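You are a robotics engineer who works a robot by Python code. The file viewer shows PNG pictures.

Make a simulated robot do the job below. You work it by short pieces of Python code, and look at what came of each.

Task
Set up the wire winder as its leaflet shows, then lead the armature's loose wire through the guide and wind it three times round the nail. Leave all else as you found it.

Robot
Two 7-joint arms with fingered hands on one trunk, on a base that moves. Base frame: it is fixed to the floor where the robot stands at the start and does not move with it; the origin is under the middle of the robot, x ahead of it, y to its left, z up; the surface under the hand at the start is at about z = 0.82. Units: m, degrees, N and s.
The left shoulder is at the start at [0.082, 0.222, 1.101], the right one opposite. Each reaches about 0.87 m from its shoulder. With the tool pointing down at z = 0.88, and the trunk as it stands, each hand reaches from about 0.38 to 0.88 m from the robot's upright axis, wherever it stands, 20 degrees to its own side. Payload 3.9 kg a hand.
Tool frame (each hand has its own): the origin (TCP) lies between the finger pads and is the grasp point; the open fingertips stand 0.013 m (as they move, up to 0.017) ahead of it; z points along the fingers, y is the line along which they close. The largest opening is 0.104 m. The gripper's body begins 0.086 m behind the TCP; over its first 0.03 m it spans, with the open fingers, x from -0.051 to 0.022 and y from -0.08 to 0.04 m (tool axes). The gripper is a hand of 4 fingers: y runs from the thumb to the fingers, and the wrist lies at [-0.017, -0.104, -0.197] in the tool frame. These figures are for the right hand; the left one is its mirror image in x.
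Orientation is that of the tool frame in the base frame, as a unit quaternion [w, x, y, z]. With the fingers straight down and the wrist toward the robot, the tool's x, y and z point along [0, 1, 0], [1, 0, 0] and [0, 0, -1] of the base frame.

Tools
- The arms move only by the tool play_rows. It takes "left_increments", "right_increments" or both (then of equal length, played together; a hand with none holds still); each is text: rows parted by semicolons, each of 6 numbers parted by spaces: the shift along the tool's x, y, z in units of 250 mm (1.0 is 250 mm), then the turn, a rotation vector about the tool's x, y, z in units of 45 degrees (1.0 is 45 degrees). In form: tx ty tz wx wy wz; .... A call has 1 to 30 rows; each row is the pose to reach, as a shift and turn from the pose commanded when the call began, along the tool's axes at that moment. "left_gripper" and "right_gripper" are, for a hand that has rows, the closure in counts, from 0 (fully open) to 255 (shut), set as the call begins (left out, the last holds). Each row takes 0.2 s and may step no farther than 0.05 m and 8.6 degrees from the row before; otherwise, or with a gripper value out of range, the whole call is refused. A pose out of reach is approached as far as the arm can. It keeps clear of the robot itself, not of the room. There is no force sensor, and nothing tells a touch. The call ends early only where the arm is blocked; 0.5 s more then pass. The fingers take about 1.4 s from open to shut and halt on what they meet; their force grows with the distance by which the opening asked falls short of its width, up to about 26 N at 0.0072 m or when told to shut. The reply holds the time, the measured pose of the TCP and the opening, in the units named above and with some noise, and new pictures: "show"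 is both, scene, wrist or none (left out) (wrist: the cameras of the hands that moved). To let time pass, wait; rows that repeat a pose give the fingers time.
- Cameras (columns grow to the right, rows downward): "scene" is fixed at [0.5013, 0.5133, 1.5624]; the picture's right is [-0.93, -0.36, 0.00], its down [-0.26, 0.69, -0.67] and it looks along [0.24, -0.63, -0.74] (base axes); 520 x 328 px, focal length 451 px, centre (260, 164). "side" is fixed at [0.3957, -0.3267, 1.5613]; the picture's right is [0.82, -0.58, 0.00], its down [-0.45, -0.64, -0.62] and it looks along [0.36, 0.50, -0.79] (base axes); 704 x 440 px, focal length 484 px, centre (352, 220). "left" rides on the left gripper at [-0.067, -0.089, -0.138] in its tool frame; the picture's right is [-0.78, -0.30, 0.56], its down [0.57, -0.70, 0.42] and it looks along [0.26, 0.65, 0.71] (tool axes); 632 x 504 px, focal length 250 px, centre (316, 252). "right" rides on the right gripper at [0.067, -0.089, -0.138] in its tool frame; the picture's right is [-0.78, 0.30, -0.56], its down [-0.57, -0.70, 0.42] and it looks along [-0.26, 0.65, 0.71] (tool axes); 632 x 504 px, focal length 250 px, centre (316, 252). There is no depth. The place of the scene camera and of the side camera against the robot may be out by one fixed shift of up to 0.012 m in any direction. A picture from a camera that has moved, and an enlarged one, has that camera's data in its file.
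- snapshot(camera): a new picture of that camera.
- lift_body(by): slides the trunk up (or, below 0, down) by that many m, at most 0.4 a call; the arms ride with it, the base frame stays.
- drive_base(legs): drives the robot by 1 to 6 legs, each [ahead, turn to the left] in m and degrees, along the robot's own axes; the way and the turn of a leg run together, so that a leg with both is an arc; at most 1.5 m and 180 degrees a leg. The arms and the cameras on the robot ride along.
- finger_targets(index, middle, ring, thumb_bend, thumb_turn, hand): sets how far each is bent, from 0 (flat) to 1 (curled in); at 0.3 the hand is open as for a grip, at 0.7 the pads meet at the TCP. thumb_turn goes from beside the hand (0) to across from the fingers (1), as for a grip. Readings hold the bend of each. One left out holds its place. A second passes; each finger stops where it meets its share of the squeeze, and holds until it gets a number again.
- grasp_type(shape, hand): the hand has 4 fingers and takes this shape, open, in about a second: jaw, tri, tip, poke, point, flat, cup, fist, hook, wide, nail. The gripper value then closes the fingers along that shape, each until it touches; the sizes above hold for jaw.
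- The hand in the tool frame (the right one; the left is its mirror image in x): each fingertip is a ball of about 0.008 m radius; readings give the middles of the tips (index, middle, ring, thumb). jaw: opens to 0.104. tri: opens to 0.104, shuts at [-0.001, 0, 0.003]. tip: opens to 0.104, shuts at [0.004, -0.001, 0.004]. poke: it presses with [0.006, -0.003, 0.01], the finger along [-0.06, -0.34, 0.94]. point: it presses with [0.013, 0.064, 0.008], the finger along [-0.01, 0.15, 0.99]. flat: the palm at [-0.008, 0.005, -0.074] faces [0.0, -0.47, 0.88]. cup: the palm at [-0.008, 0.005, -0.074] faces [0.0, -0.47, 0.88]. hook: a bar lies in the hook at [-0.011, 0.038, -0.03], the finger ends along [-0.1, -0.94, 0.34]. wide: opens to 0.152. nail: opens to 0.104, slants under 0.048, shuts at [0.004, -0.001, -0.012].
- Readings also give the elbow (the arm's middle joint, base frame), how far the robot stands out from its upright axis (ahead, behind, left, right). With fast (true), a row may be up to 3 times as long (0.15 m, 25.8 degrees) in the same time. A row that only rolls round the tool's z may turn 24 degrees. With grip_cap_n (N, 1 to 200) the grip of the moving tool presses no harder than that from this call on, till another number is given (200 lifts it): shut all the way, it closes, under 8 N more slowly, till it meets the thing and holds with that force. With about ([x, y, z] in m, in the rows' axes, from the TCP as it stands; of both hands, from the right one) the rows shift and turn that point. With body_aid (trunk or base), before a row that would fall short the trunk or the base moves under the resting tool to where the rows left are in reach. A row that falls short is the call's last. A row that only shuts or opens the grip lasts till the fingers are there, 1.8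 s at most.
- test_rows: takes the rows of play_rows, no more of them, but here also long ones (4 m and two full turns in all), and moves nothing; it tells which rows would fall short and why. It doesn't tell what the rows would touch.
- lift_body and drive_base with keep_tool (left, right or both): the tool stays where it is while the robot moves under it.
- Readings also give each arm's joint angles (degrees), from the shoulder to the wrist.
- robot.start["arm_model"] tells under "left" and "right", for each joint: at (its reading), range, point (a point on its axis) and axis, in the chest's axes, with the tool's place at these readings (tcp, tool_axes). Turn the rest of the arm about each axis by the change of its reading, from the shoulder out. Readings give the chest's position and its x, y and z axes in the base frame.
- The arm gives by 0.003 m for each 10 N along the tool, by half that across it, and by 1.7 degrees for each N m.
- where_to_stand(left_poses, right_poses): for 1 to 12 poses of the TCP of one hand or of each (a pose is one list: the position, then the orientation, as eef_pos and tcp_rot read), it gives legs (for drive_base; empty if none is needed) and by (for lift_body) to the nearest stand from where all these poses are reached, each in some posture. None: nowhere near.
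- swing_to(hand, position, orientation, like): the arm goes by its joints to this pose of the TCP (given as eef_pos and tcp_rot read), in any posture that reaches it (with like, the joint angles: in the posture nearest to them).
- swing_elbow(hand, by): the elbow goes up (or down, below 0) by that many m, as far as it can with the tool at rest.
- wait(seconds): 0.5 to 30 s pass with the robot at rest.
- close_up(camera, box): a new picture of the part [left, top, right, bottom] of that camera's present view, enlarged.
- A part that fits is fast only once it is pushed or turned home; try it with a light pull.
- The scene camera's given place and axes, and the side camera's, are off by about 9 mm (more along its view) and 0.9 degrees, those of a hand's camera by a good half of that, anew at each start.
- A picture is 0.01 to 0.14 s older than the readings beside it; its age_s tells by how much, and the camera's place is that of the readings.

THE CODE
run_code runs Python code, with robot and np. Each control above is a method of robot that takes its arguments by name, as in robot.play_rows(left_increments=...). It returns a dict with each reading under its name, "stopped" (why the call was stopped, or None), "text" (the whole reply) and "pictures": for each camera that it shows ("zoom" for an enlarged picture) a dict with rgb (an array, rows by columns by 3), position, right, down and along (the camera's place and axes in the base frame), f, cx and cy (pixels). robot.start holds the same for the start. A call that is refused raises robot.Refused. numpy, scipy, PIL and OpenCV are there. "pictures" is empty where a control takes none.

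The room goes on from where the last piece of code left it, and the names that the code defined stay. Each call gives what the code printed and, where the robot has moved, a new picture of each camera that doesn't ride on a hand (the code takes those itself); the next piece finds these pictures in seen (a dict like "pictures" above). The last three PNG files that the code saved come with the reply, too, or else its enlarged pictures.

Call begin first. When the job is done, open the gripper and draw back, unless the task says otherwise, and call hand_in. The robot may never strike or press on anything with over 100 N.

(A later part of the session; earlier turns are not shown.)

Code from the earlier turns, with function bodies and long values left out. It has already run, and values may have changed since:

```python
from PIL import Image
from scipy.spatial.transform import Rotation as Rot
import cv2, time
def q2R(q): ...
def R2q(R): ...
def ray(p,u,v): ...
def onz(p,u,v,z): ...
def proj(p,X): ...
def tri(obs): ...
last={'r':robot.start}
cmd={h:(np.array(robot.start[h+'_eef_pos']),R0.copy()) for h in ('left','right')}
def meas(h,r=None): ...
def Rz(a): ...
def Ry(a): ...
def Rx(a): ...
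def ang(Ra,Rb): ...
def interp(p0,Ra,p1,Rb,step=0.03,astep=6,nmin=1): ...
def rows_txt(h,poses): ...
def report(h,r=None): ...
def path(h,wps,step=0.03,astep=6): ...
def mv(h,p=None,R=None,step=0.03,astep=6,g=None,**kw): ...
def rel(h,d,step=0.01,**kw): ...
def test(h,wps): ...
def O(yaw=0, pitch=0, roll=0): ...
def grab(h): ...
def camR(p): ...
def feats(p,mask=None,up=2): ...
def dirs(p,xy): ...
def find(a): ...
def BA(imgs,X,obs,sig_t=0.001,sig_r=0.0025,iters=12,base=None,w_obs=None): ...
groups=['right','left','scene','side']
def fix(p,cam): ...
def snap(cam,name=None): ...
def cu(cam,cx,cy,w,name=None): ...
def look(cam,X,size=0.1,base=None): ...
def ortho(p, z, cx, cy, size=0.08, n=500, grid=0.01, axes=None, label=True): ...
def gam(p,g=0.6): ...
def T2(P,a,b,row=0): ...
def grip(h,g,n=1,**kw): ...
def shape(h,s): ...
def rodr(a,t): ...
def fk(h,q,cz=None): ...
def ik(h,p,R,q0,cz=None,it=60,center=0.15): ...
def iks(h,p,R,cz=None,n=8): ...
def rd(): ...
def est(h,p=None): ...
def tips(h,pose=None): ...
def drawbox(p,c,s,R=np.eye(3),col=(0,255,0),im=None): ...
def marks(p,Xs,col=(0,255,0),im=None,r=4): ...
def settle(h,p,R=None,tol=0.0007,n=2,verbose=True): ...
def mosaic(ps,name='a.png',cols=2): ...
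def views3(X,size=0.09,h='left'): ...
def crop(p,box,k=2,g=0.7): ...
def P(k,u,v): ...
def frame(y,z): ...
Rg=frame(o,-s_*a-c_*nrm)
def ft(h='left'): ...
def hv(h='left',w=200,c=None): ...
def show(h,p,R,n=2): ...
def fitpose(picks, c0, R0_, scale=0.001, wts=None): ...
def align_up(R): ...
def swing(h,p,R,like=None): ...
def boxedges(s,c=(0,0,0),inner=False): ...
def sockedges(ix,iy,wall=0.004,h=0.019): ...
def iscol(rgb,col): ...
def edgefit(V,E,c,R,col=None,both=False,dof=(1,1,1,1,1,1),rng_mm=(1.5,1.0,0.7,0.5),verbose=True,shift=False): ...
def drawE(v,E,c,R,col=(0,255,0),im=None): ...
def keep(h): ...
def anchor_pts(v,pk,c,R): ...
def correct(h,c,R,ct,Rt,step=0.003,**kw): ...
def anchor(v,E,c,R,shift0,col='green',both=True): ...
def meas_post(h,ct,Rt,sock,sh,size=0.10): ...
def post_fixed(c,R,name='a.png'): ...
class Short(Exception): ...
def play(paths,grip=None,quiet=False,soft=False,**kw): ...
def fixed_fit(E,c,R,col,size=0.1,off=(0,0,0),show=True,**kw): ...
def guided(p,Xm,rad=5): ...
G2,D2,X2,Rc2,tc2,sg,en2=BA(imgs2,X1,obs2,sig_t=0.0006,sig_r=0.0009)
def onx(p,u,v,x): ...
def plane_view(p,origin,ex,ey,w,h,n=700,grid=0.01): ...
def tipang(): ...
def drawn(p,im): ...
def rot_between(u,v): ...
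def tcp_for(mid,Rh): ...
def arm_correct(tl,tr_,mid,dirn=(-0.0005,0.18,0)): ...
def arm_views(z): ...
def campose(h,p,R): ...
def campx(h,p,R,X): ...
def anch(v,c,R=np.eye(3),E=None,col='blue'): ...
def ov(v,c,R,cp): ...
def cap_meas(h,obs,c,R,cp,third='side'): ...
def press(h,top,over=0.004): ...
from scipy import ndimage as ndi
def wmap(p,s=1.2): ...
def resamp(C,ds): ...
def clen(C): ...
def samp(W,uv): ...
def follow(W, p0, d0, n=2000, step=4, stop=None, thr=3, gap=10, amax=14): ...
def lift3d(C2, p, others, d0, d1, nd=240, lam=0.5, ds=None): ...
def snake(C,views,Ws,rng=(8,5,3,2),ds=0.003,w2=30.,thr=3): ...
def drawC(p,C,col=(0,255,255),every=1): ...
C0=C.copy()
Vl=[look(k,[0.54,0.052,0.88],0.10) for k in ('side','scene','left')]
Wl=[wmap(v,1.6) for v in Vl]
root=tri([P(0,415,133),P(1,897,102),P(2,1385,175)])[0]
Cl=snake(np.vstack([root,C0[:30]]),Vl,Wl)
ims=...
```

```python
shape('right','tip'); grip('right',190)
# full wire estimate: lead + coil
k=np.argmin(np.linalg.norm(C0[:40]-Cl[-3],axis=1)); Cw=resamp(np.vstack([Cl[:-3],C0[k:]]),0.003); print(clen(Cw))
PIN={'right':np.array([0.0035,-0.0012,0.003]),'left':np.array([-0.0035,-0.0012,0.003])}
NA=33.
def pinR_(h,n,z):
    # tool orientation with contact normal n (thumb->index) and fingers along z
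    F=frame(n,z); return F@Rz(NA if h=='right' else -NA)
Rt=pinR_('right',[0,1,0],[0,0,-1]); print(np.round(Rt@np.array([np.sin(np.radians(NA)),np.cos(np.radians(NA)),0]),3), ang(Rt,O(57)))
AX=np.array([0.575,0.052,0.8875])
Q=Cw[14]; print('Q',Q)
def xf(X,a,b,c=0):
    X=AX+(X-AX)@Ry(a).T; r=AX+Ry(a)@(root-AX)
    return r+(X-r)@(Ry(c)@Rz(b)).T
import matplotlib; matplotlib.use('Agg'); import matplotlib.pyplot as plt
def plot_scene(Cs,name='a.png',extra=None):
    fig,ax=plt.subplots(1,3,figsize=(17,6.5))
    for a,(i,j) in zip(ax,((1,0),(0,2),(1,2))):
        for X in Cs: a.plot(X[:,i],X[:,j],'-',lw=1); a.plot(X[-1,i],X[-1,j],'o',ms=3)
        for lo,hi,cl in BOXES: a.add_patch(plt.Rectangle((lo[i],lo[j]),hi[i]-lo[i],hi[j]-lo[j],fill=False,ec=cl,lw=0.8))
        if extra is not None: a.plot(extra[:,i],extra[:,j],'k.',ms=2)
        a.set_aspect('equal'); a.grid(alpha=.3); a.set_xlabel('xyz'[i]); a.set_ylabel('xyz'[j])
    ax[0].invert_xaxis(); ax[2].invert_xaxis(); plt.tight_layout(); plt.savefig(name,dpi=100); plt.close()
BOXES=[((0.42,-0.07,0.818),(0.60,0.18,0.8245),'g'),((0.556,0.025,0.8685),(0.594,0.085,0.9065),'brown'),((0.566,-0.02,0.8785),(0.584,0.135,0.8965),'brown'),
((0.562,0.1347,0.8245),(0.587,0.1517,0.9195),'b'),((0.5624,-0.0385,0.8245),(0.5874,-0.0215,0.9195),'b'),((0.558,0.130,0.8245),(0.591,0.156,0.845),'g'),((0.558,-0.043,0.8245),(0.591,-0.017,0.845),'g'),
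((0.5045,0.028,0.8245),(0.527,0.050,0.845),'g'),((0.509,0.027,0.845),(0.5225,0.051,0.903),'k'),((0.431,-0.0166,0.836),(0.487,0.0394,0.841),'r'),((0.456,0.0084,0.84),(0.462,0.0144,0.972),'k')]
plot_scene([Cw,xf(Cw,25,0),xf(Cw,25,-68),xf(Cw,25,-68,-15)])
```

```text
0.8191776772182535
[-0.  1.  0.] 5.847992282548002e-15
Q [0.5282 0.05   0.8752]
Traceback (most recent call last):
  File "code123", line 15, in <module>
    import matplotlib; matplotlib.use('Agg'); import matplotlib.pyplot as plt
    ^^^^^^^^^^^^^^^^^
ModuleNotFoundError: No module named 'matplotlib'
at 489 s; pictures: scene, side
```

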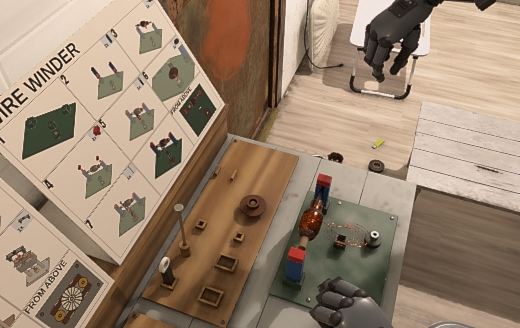

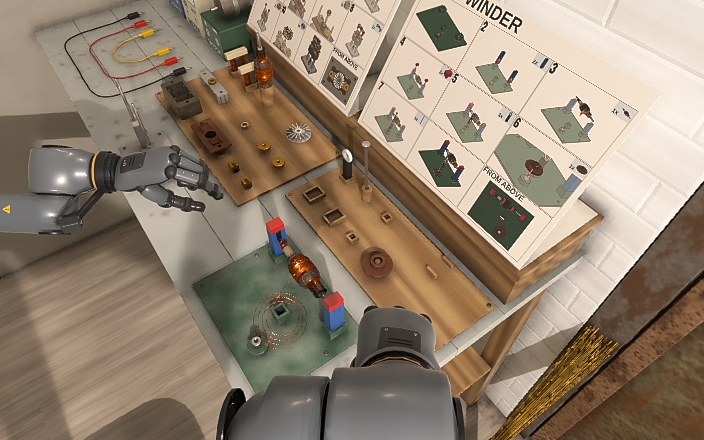

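```python
BOXES=[((0.42,-0.07,0.818),(0.60,0.18,0.8245),'g'),((0.556,0.025,0.8685),(0.594,0.085,0.9065),'o'),((0.566,-0.02,0.8785),(0.584,0.135,0.8965),'o'),
((0.562,0.1347,0.8245),(0.587,0.1517,0.9195),'b'),((0.5624,-0.0385,0.8245),(0.5874,-0.0215,0.9195),'b'),((0.558,0.130,0.8245),(0.591,0.156,0.845),'g'),((0.558,-0.043,0.8245),(0.591,-0.017,0.845),'g'),
((0.5045,0.028,0.8245),(0.527,0.050,0.845),'g'),((0.509,0.027,0.845),(0.5225,0.051,0.903),'k'),((0.431,-0.0166,0.836),(0.487,0.0394,0.841),'r'),((0.456,0.0084,0.84),(0.462,0.0144,0.972),'k')]
COL={'g':(0,140,0),'o':(200,110,0),'b':(0,0,220),'k':(0,0,0),'r':(150,50,20)}
def plot_scene(Cs,name='a.png',balls=(),c=(0.52,0.055,0.93),half=0.15,N=600):
    c=np.array(c); k=N/(2*half); ims=[]
    for (i,si),(j,sj) in (((1,-1),(0,-1)),((0,1),(2,-1)),((1,-1),(2,-1))):
        im=np.full((N,N,3),255,np.uint8)
        f=lambda X:np.round(np.stack([N/2+si*k*(np.array(X)[...,i]-c[i]),N/2+sj*k*(np.array(X)[...,j]-c[j])],-1)).astype(np.int32)
        for g in np.arange(-1,2,0.05):
            X=c.copy(); X[i]=g; u=int(f(X)[0]); cv2.line(im,(u,0),(u,N),(230,230,230)); cv2.putText(im,'%s%.2f'%('xyz'[i],g),(u,12),0,0.35,(90,90,90))
            X=c.copy(); X[j]=g; v=int(f(X)[1]); cv2.line(im,(0,v),(N,v),(230,230,230)); cv2.putText(im,'%s%.2f'%('xyz'[j],g),(0,v),0,0.35,(90,90,90))
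        for lo,hi,cl in BOXES: cv2.rectangle(im,tuple(map(int,f(lo))),tuple(map(int,f(hi))),COL[cl],1)
        for X,r,cl in balls: cv2.circle(im,tuple(map(int,f(X))),int(r*k),cl,1)
        for X,cl in zip(Cs,[(255,120,0),(0,160,200),(200,0,200),(0,180,0),(255,0,0),(100,100,100)]*5):
            cv2.polylines(im,[f(X)],False,cl,1,cv2.LINE_AA); cv2.circle(im,tuple(map(int,f(X[-1]))),3,cl,-1)
        im[:,-1]=0; ims.append(im)
    Image.fromarray(np.hstack(ims)).save(name)
plot_scene([Cw,xf(Cw,25,0),xf(Cw,25,-68),xf(Cw,25,-68,-15)])
```

```text
at 489 s; pictures: a.png
```

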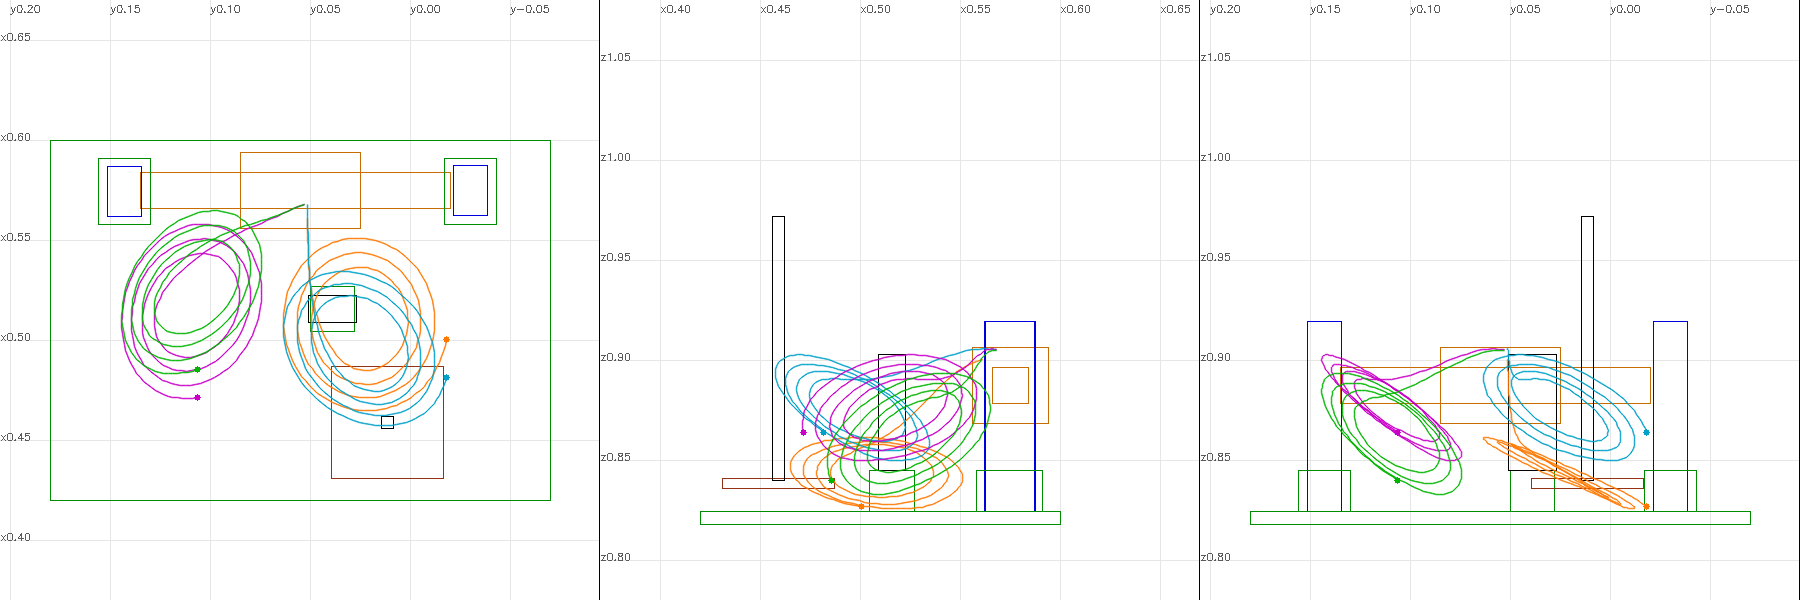

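```python
Q=Cw[16]
Rt=Ry(-30)@O(57)
pq=Q-Rt@PIN['right']
print(Q,pq,show('right',pq,Rt))
mv('right',pq-Rt[:,2]*0.09,Rt)
mv('right',pq-Rt[:,2]*0.02,Rt,step=0.02)
settle('right',pq-Rt[:,2]*0.02)
print(last['r']['right_joint angles'])
def wv(X,size=0.1,cams=('right','left','scene')): return [gam(look(k,X,size),0.7) for k in cams]
V=wv(Q,0.09)
mosaic([drawn(v,marks(v,[Q,est('right')[0]+Rt@PIN['right']])) for v in V],'a.png',3)
```

```text
[0.5238 0.0494 0.8711] [0.5254 0.0485 0.8755] [([76, 54, -74, 117, -144, 47, -145], 19), ([47, 45, -66, 126, 13, -58, 31], 18)]
right pos [0.4803 0.0473 0.9538] err mm [-0.1 -1.2  0.4] aerr 0.20 w 0.0256 t 491.2 stop None
right pos [0.5148 0.0481 0.8933] err mm [-0.6 -0.4  0.5] aerr 0.24 w 0.0256 t 492.5 stop None
settled [0.5152 0.0484 0.893 ] err [-0.3 -0.1  0.2] cmd off [0. 0. 0.]
[56.4, 50.1, -72.3, 129.3, 14.5, -58.0, 39.8]
at 492 s; pictures: scene, side, a.png
```

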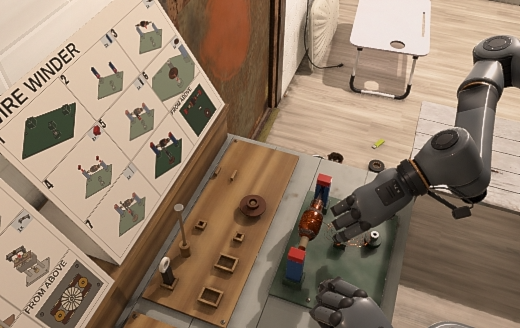

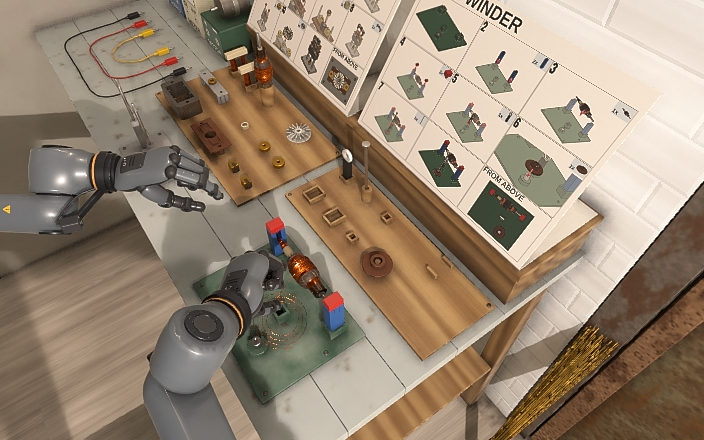

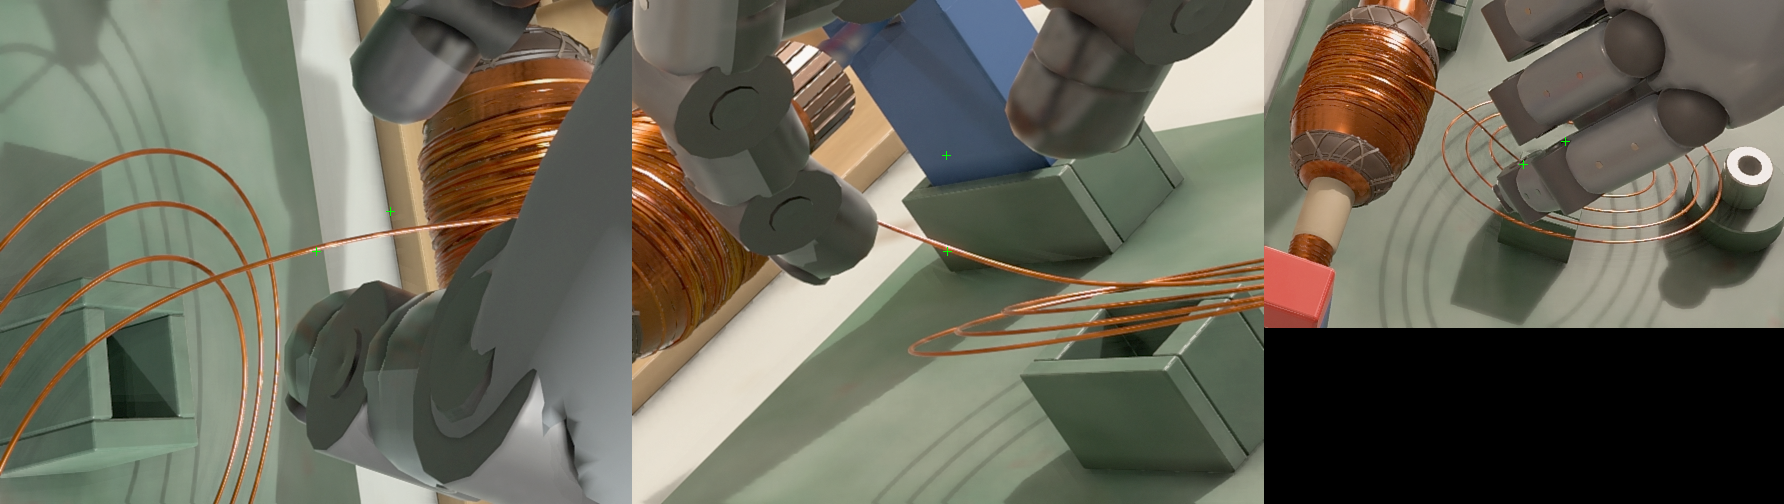

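```python
mv('right',pq,Rt,step=0.007)
settle('right',pq)
V0=wv(Q,0.07)
grip('right',225); grip('right',255,grip_cap_n=6); rd()
print(last['r']['right_fingertips'],last['r']['right_grip_width'])
V=wv(Q,0.07)
mosaic([drawn(v,marks(v,[Q])) for v in V0+V],'a.png',3)
```

```text
right pos [0.5265 0.05   0.8757] err mm [1.1 1.5 0.2] aerr 0.24 w 0.0256 t 493.6 stop None
settled [0.5246 0.0487 0.8758] err [-0.8  0.2  0.3] cmd off [-0.4 -1.1  0.5]
[[0.007, -0.0004, 0.0031], [-0.011, -0.0026, -0.05], [-0.0301, -0.0072, -0.0574], [-0.0021, -0.0048, 0.0035]] 0.0003
at 498 s; pictures: scene, side, a.png
```

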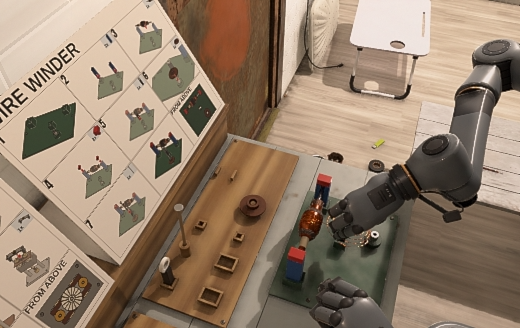

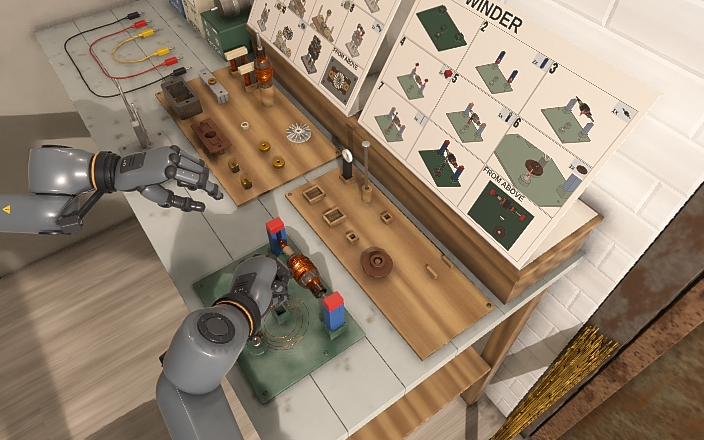

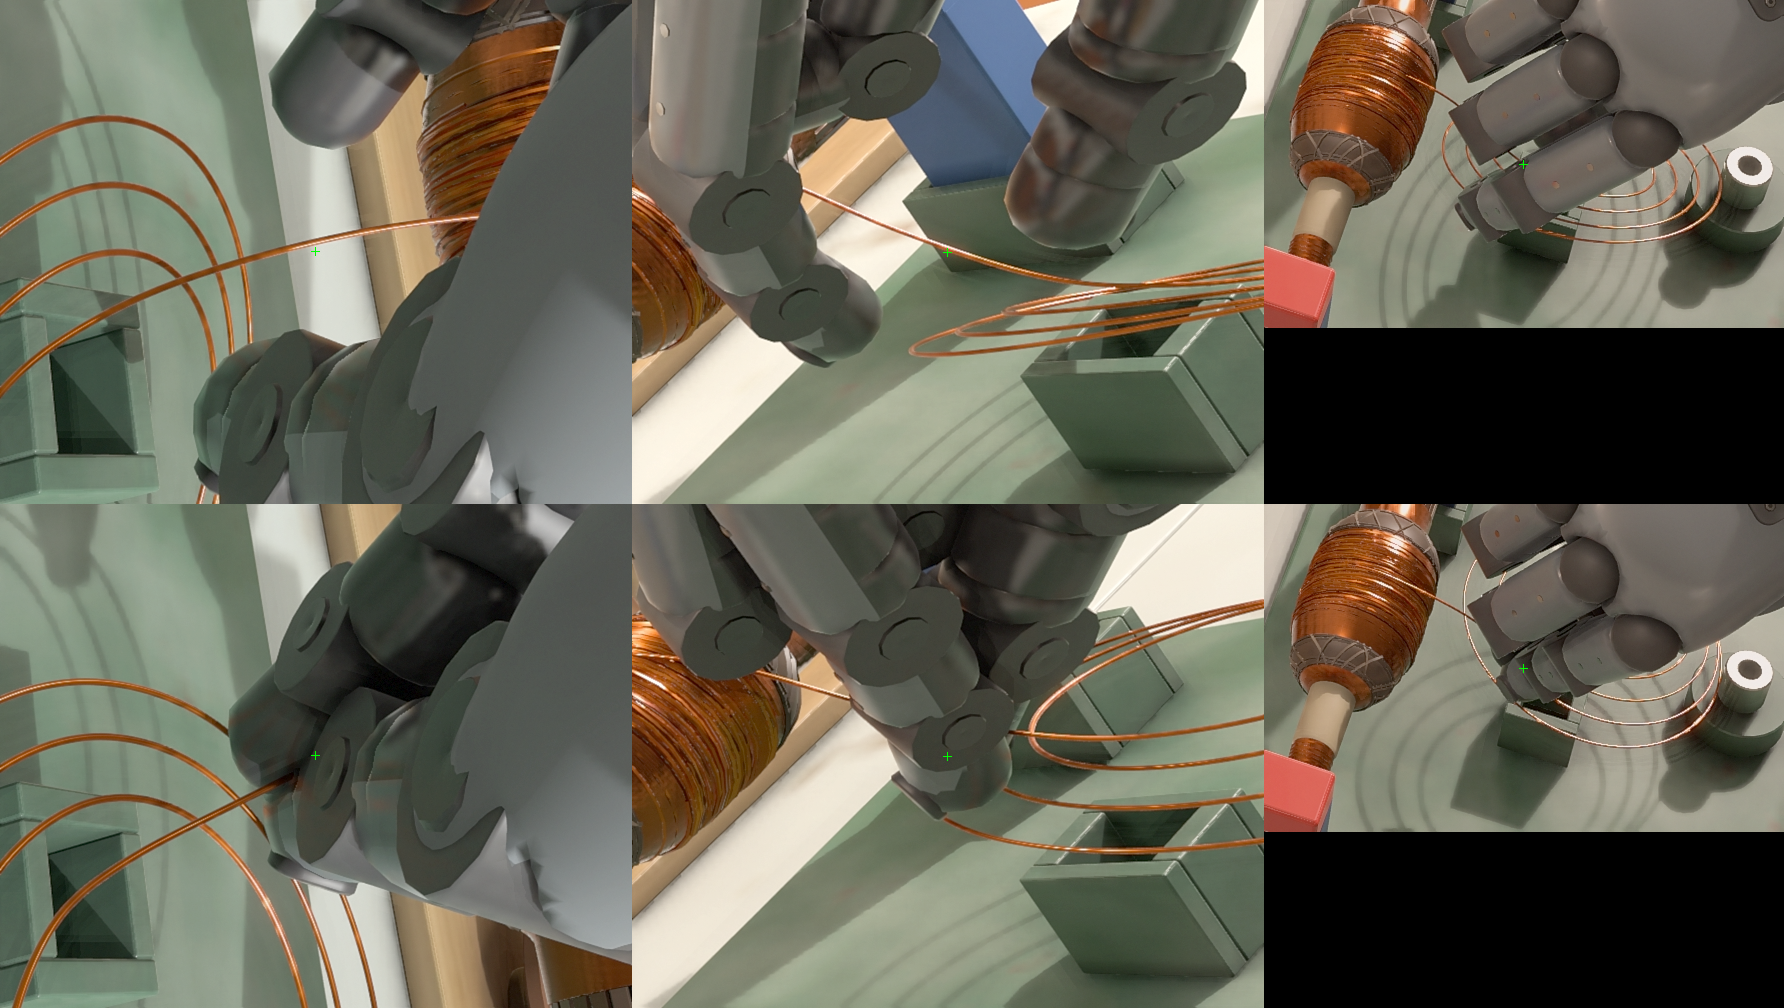

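```python
V=[gam(look(k,[0.505,0.025,0.865],0.17),0.8) for k in ('side','scene','left','right')]
mosaic(V,'a.png',2)
```

```text
at 499 s; pictures: a.png
```

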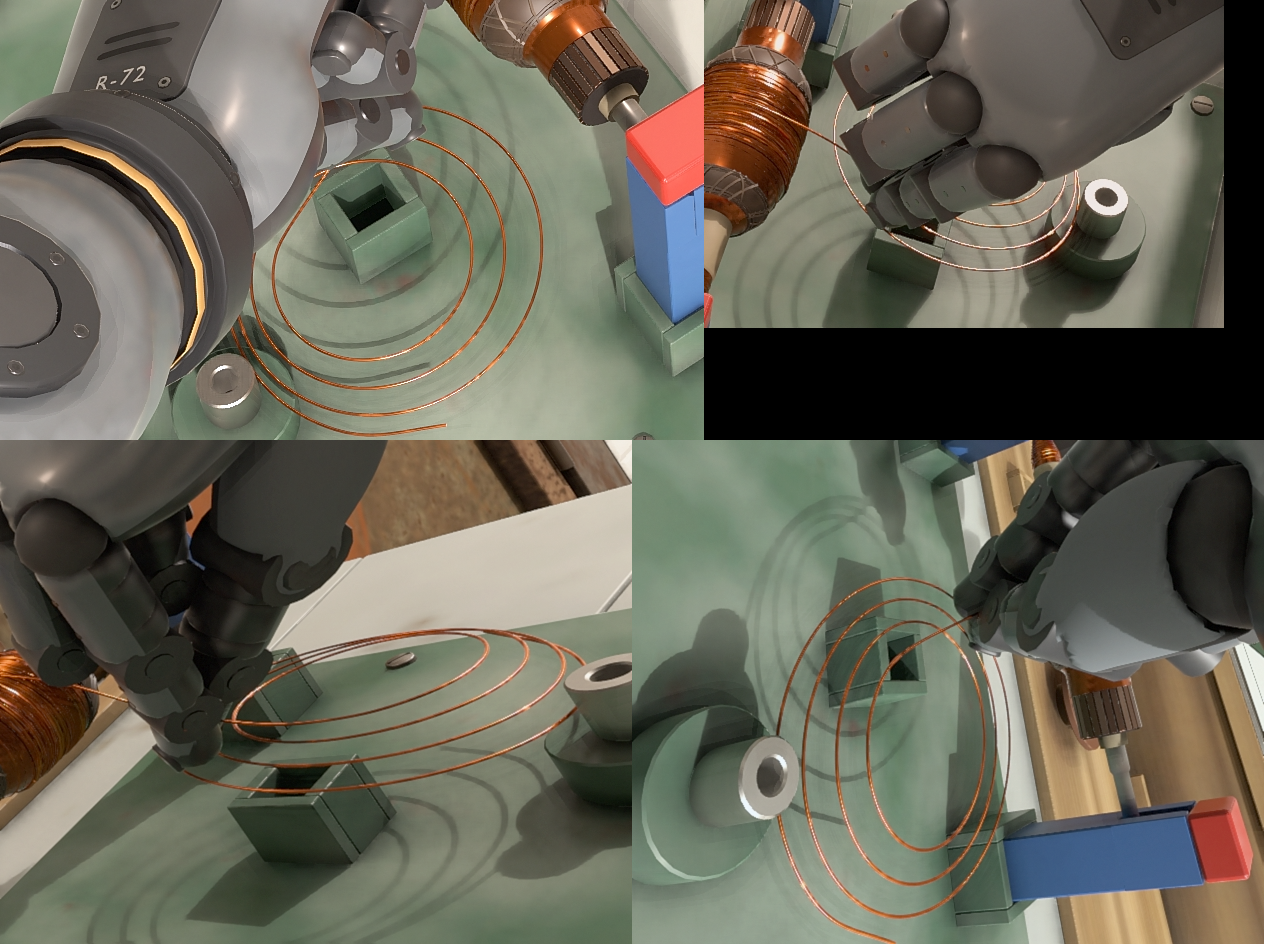

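```python
def arc(h,c,axis_fn,a,n=None,rot=1.0,pin=None):
    # carry the pinch point about c by axis_fn(angle); the hand turns by rot*angle
    p,R=cmd[h]; pin=PIN[h] if pin is None else pin; q=p+R@pin; n=n or max(1,int(np.ceil(abs(a)/3)))
    out=[]
    for i in range(1,n+1):
        Ri=axis_fn(a*rot*i/n)@R; qi=c+axis_fn(a*i/n)@(q-c); out.append((qi-Ri@pin,Ri))
    return out
play({'right':arc('right',AX,Ry,28,rot=0.7)})
V=[gam(look(k,[0.51,0.03,0.885],0.19),0.8) for k in ('side','scene','left','right')]
mosaic(V,'a.png',2); print(last['r']['right_fingertips'],last['r']['right_joint angles'])
```

```text
right pos [0.5259 0.0473 0.9015] err mm [ 0.9 -0.1  0.2] aerr 0.19 w 0.0003 t 501.6 stop None
[[0.0067, -0.001, 0.0028], [-0.0106, -0.0026, -0.0585], [-0.0298, -0.0053, -0.0634], [-0.0021, -0.0053, 0.0033]] [66.6, 51.3, -67.3, 123.1, 50.8, -56.8, 32.5]
at 502 s; pictures: scene, side, a.png
```

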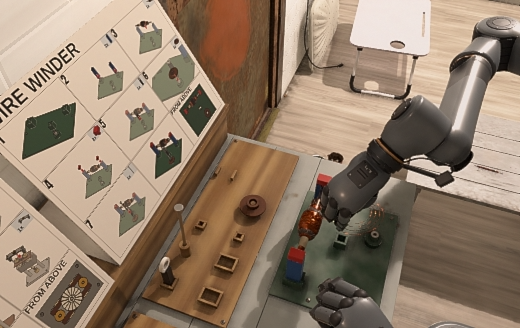

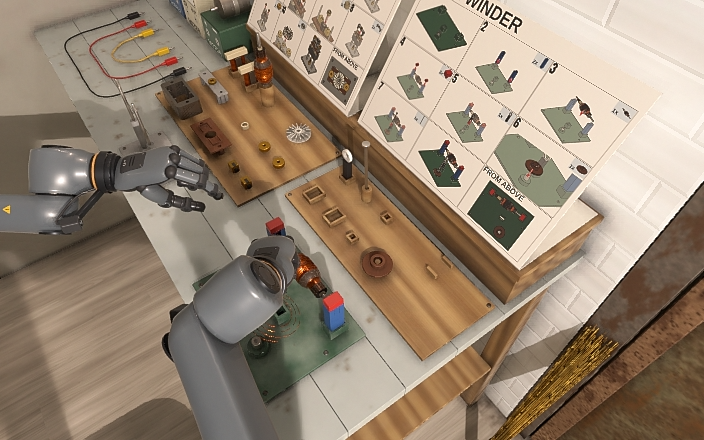

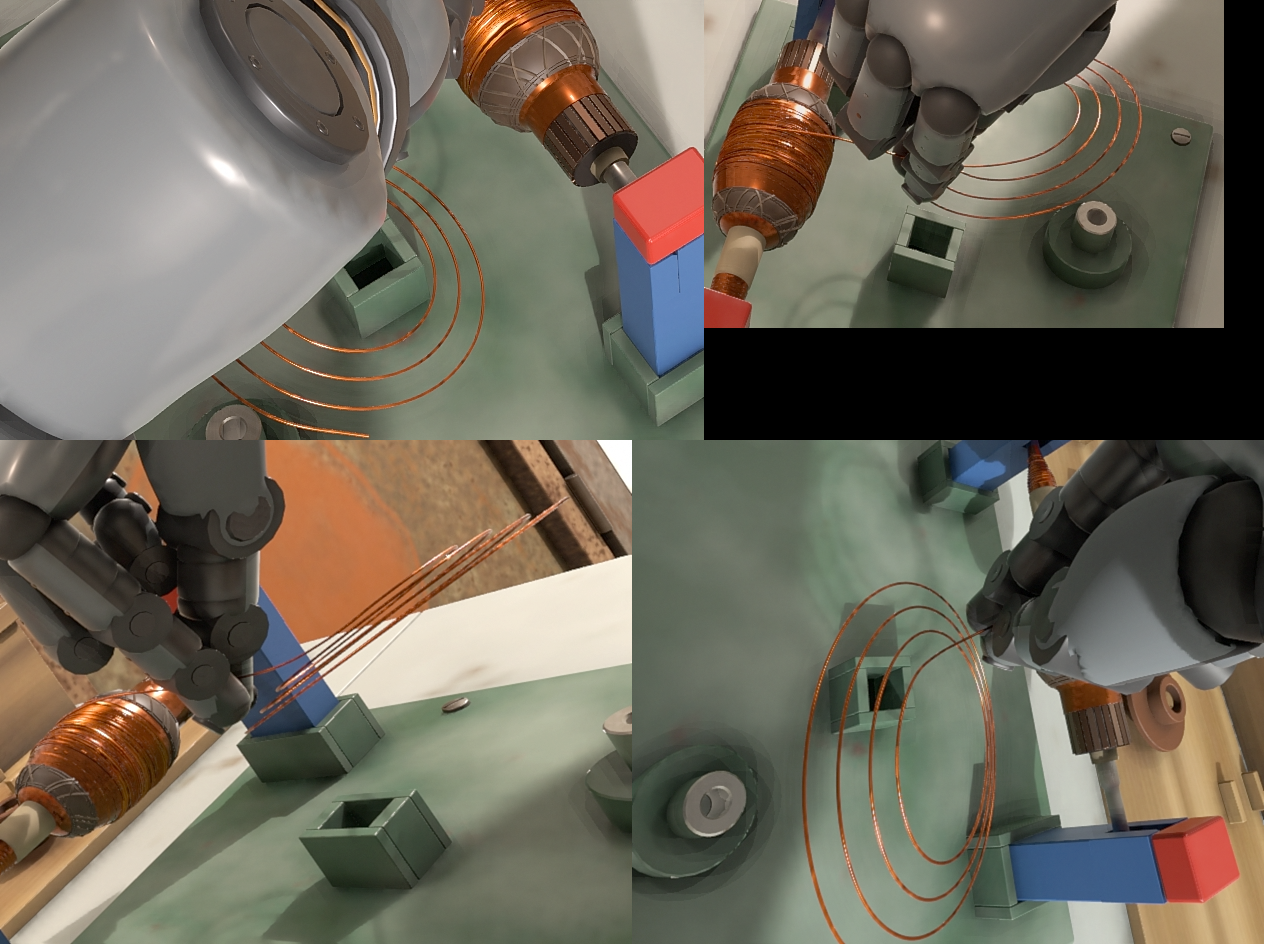

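```python
r1=AX+Ry(28)@(root-AX); print(r1)
play({'right':arc('right',r1,Rz,-70,rot=1.0)})
V=[gam(look(k,[0.52,0.09,0.89],0.19),0.8) for k in ('side','scene','left','right')]
mosaic(V,'a.png',2); print(last['r']['right_fingertips'],last['r']['right_joint angles'])
```

```text
[0.57   0.0521 0.9055]
right pos [0.5504 0.0935 0.9011] err mm [ 0.2  0.7 -0.2] aerr 0.33 w 0.0003 t 507.1 stop None
[[0.0067, -0.001, 0.0028], [-0.0106, -0.0026, -0.0585], [-0.0298, -0.0053, -0.0634], [-0.0021, -0.0053, 0.0033]] [74.4, 16.7, -71.1, 97.0, 33.9, -108.9, 94.1]
at 507 s; pictures: scene, side, a.png
```

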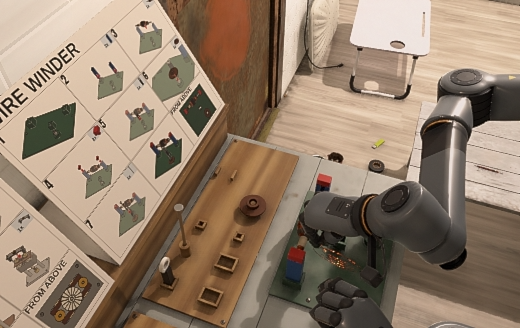

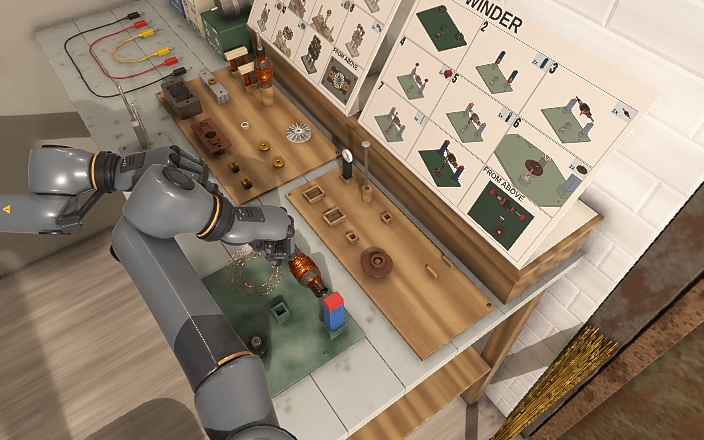

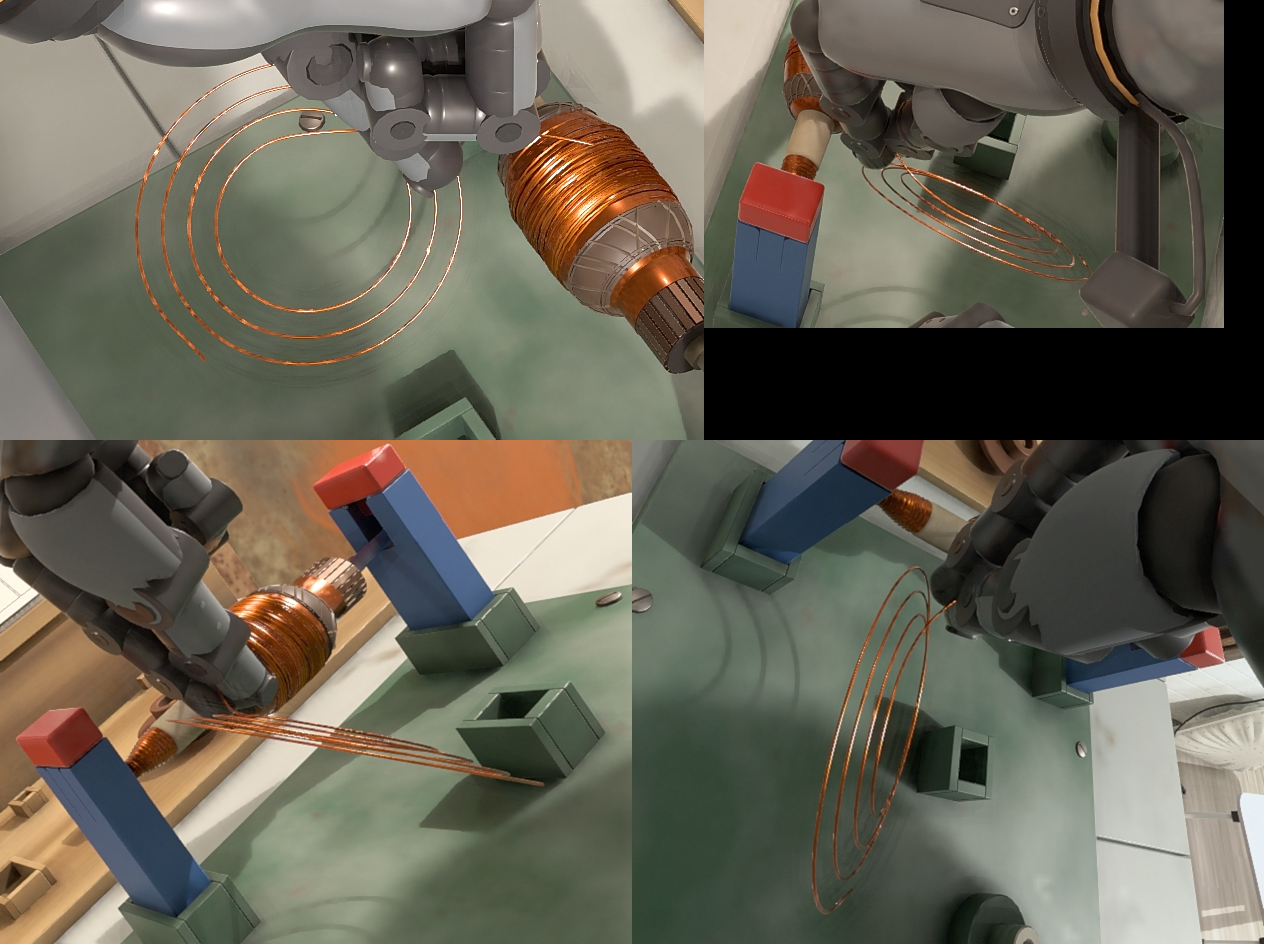

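```python
rel('right',[-0.002,0.0,0.003])
grip('right',228); grip('right',210)
R=cmd['right'][1]
mv('right',cmd['right'][0]+[-0.003,0,0.04],None,step=0.01)
mv('right',[0.53,0.03,1.02],O(30))
mv('right',[0.52,-0.17,1.03],O(45))
V=[gam(look(k,[0.52,0.08,0.87],0.19),0.8) for k in ('side','scene','left')]
mosaic(V,'a.png',3); print(last['r']['right_joint angles'])
```

```text
right pos [0.5484 0.0921 0.9057] err mm [ 0.2 -0.7  1.4] aerr 0.33 w 0.0003 t 508.0 stop None
right pos [0.5448 0.0921 0.9438] err mm [-0.4 -0.7 -0.5] aerr 0.33 w 0.0184 t 511.3 stop None
right pos [0.5309 0.0294 1.0207] err mm [ 0.9 -0.6  0.7] aerr 0.41 w 0.0184 t 513.5 stop None
right pos [ 0.5186 -0.1716  1.0294] err mm [-1.4 -1.6 -0.6] aerr 0.46 w 0.0184 t 515.3 stop None
[45.3, 76.1, -21.4, 126.7, 90.1, -74.2, 13.8]
at 515 s; pictures: scene, side, a.png
```

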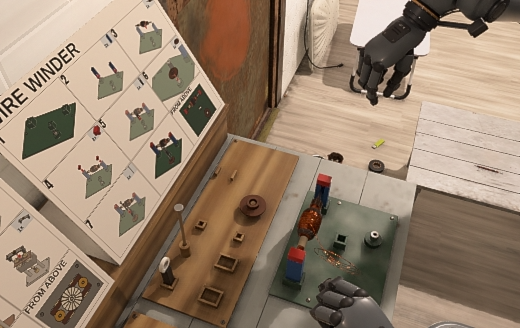

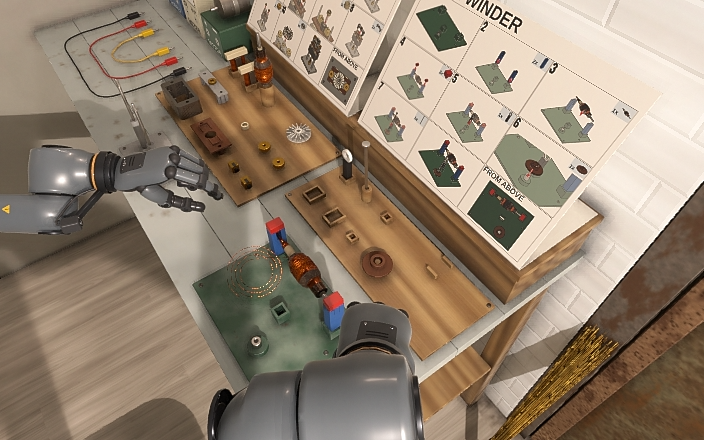

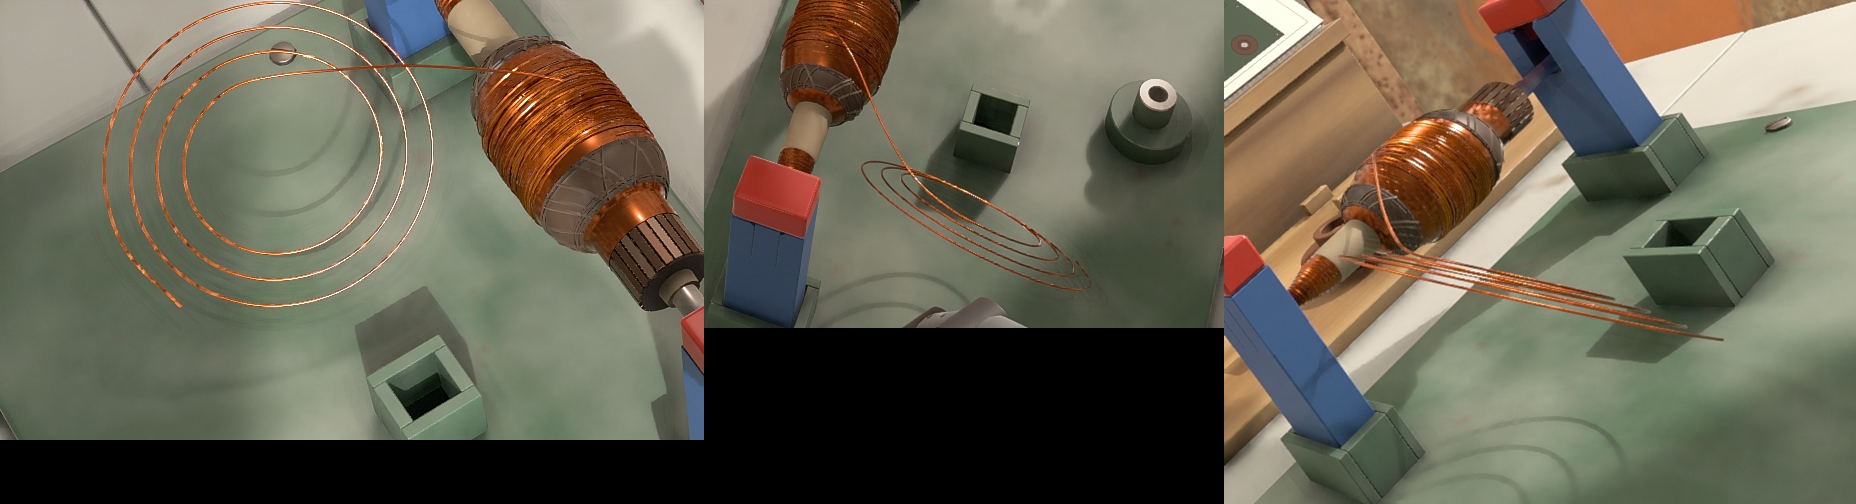

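```python
Vs=[look(k,[0.52,0.09,0.89],0.19) for k in ('side','scene','left')]; W=[wmap(v) for v in Vs]
mosaic(Vs,'a.png',3)
G=[gam(look(k,[0.779,0.227,0.875],0.10),0.7) for k in ('side','scene')]
M=last['offs'],last['ps']; mosaic(G,'b.png',2); last['offs'],last['ps']=M
```

```text
at 515 s; pictures: a.png, b.png
```

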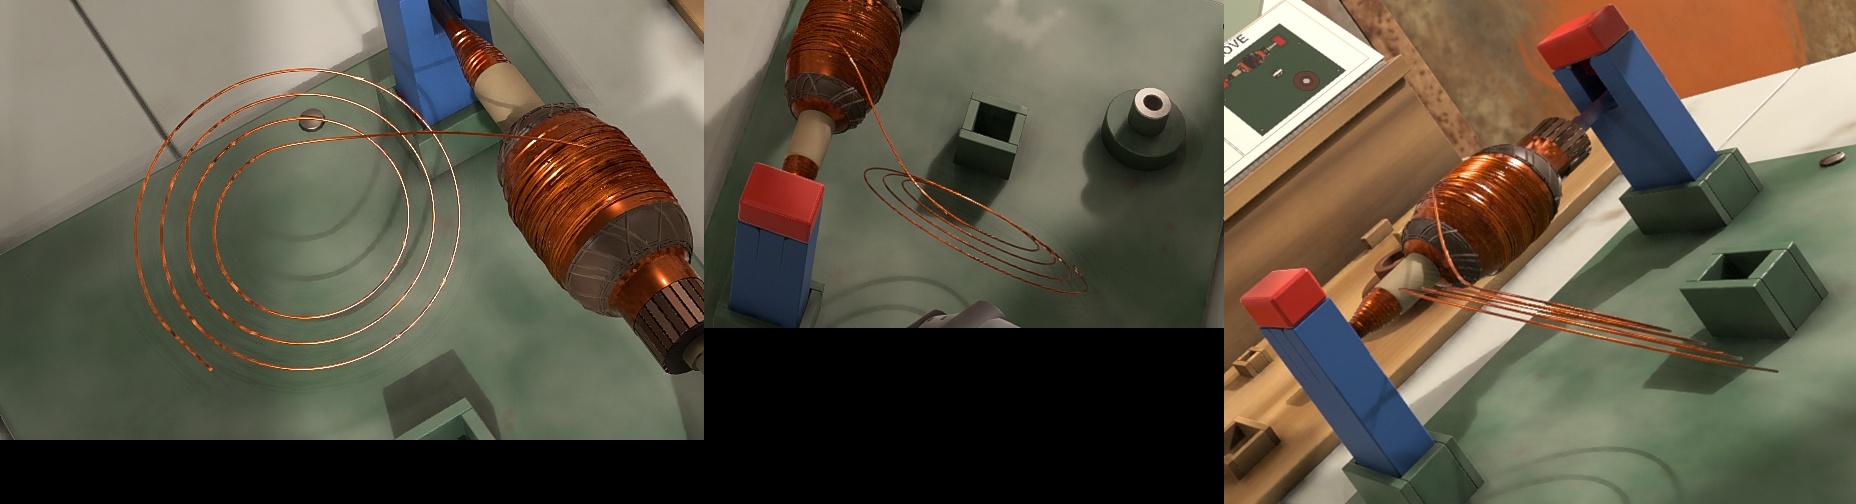

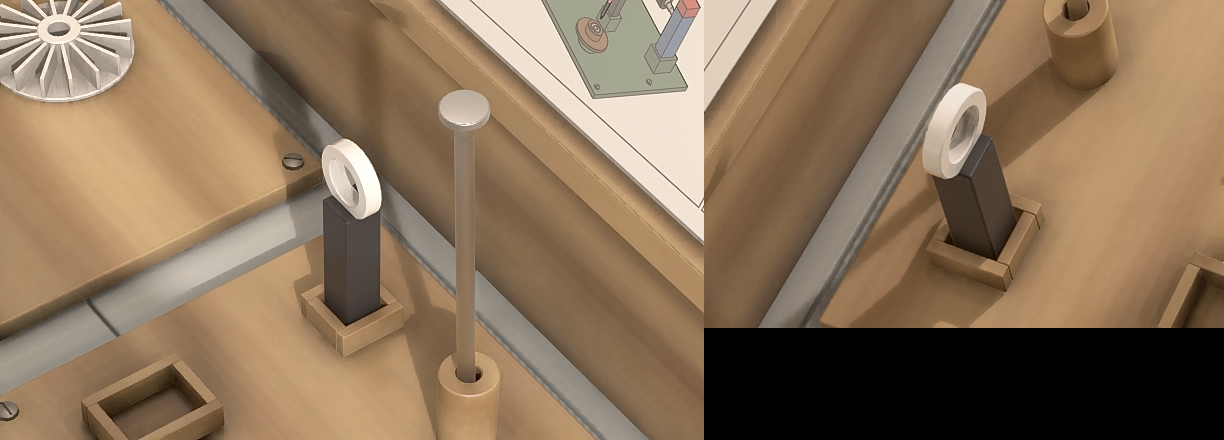

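```python
c2=follow(W[0],(500,135),(-1,-0.08),stop=np.array([211,370]))
d=np.linalg.norm(np.array([0.52,0.10,0.90])-Vs[0]['position'])
C=lift3d(c2[::2],Vs[0],[(Vs[1],W[1]),(Vs[2],W[2])],d-0.05,d+0.04,lam=1.5)
C1=snake(ndi.gaussian_filter1d(C,1.5,axis=0,mode='nearest'),Vs,W)
print(len(c2),clen(C1),C1.min(0),C1.max(0),C1[-1])
def circedges(r,c,axis,n=24,nrm=None):
    a=np.array(axis,float); u=np.cross(a,[0.3,0.5,0.8]); u/=np.linalg.norm(u); v=np.cross(a,u); E=[]
    for i in range(n):
        t0,t1,tm=[2*np.pi*(i+k)/n for k in (0,1,.5)]
        f=lambda t:np.cos(t)*u+np.sin(t)*v
        E.append((c+r*f(t0),c+r*f(t1),a,f(tm) if nrm is None else a))
    return E
def guide_model(s=0.0135,L=0.055,ro=0.012,ri=0.007,t=0.005,zc=0.0115):
    # origin: middle of the stem's top face
    E=boxedges([s,s,L],np.array([0,0,-L/2]))
    for sg in (-1,1):
        E+=circedges(ro,np.array([sg*t/2,0,zc]),[sg,0,0],16); E+=circedges(ri,np.array([sg*t/2,0,zc]),[sg,0,0],10,1)
    return E
EG=guide_model()
G=[gam(look(k,[0.779,0.227,0.865],0.10),0.6) for k in ('side','scene')]
cg=np.array([0.779,0.227,0.882])
cg,Rg=edgefit(G,EG,cg,np.eye(3),None,rng_mm=(2,1.5,1,0.7,0.5))
mosaic([drawC(v,C1,every=2) for v in Vs],'b.png',3)
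mosaic([cv2.resize(drawE(v,EG,cg,Rg),None,fx=1.5,fy=1.5) for v in G],'a.png',2)
```

```text
724 0.796713407757208 [0.4665 0.0764 0.8453] [0.5613 0.1359 0.9076] [0.4719 0.0949 0.8535]
Traceback (most recent call last):
  File "code132", line 20, in <module>
    G=[gam(look(k,[0.779,0.227,0.865],0.10),0.6) for k in ('side','scene')]
           ~~~~^^^^^^^^^^^^^^^^^^^^^^^^^^^^
  File "code14", line 19, in look
    return cu(cam,u,v,max(DIM[cam][0]/6,size*b['f']/d))
  File "code14", line 12, in cu
    p=fix(r['pictures']['zoom'],cam)
  File "code13", line 6, in fix
    g=G[groups.index(cam)]; Rn=camR(p); R=Rn@Rot.from_rotvec(g[3:]).as_matrix()
      ~^^^^^^^^^^^^^^^^^^^
IndexError: list index out of range
at 515 s; pictures: 1045_zoom.png
```

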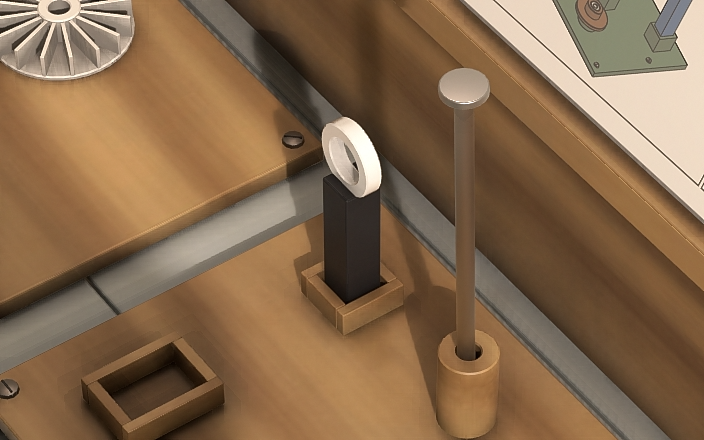

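```python
print(groups)
import types,dis
def gl(f,seen=None):
    out=set()
    def walk(co):
        for i in dis.get_instructions(co):
            if i.opname=='LOAD_GLOBAL': out.add(i.argval)
        for k in co.co_consts:
            if isinstance(k,types.CodeType): walk(k)
    walk(f.__code__); return out
GG=globals(); used={}
for n,f in list(GG.items()):
    if isinstance(f,types.FunctionType) and f.__code__.co_filename.startswith('code'):
        for g_ in gl(f):
            if g_ in GG and not callable(GG[g_]) and not isinstance(GG[g_],types.ModuleType): used.setdefault(g_,[]).append(n)
print(used)
print([(k,type(v).__name__,getattr(v,'shape',None)) for k,v in GG.items() if isinstance(v,np.ndarray) and v.size in (24,30)])
print(V0[0].keys())
```

```text
['right', 'left', 'scene', 'side']
{'robot': ['cu', 'play', 'test', 'snap', 'grab', 'shape', 'rd', 'swing', 'keep'], 'DIM': ['cu', 'look'], 'last': ['mosaic', 'meas', 'report', 'play', 'grab', 'P', 'shape', 'fk', 'rd', 'tips', 'ft', 'swing', 'press'], 'cmd': ['rows_txt', 'report', 'play', 'path', 'rel', 'grab', 'grip', 'settle', 'swing', 'correct', 'press', 'arc'], 'R0': ['O'], 'cal': ['grab'], 'sift': ['feats'], 'par': ['find'], 'groups': ['fix'], 'G': ['fix'], 'fixedp': ['look'], 'AM': ['fk', 'ik'], 'mount': ['est', 'campose'], 'cal2': ['keep'], 'ES': ['meas_post'], 'EP': ['meas_post', 'post_fixed', 'anch', 'ov'], 'desc': ['guided'], 'good': ['guided'], 'maskR': ['guided'], 'maskL': ['guided'], 'ca': ['tipang'], 'tin': ['tcp_for'], 'EC': ['ov', 'cap_meas'], 'ET': ['ov'], 'NA': ['pinR_'], 'AX': ['xf'], 'root': ['xf'], 'BOXES': ['plot_scene'], 'COL': ['plot_scene'], 'PIN': ['arc']}
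[('sg', 'ndarray', (4, 6)), ('G2', 'ndarray', (4, 6))]
dict_keys(['position', 'right', 'down', 'along', 'f', 'cx', 'cy', 'age_s', 'rgb', 'cam', 'raw'])
at 515 s; pictures: none, as the robot has not moved
```

```python
def recov(q):
    pos,Rn=q['raw']; return np.r_[Rn.T@(q['position']-pos),Rot.from_matrix(Rn.T@camR(q)).as_rotvec()]
src={q['cam']:q for q in V0+Vs}
CALIB_=np.array([recov(src[k_]) for k_ in groups]); print(np.round(CALIB_,5)); print(np.abs(CALIB_-G2).max())
def fix(p,cam):
    g=CALIB_[groups.index(cam)]; Rn=camR(p); R=Rn@Rot.from_rotvec(g[3:]).as_matrix()
    q=dict(p); q['position']=p['position']+Rn@g[:3]; q['right'],q['down'],q['along']=R[:,0],R[:,1],R[:,2]; q['cam']=cam; q['raw']=(p['position'],Rn)
    return q
VG=[gam(look(k,[0.779,0.227,0.865],0.10),0.6) for k in ('side','scene')]
cg=np.array([0.779,0.227,0.882])
cg,Rg=edgefit(VG,EG,cg,np.eye(3),None,rng_mm=(2,1.5,1,0.7,0.5))
mosaic([drawC(v,C1,every=2) for v in Vs],'b.png',3)
mosaic([cv2.resize(drawE(v,EG,cg,Rg),None,fx=1.5,fy=1.5) for v in VG],'a.png',2)
```

```text
[[ 0.0043  0.0017  0.0038 -0.0139  0.0017  0.0044]
 [ 0.0006 -0.0067 -0.0023 -0.0056 -0.0006 -0.0071]
 [-0.0012  0.0052 -0.0125 -0.0017  0.0055  0.0004]
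 [ 0.0007  0.0123  0.009   0.0054  0.0023 -0.001 ]]
4.0592529337857286e-16
fit c [778.73 227.12 881.94] n [234, 223] med [0.19 0.18] euler xyz [-0.26  0.09  1.48]
at 515 s; pictures: b.png, a.png
```

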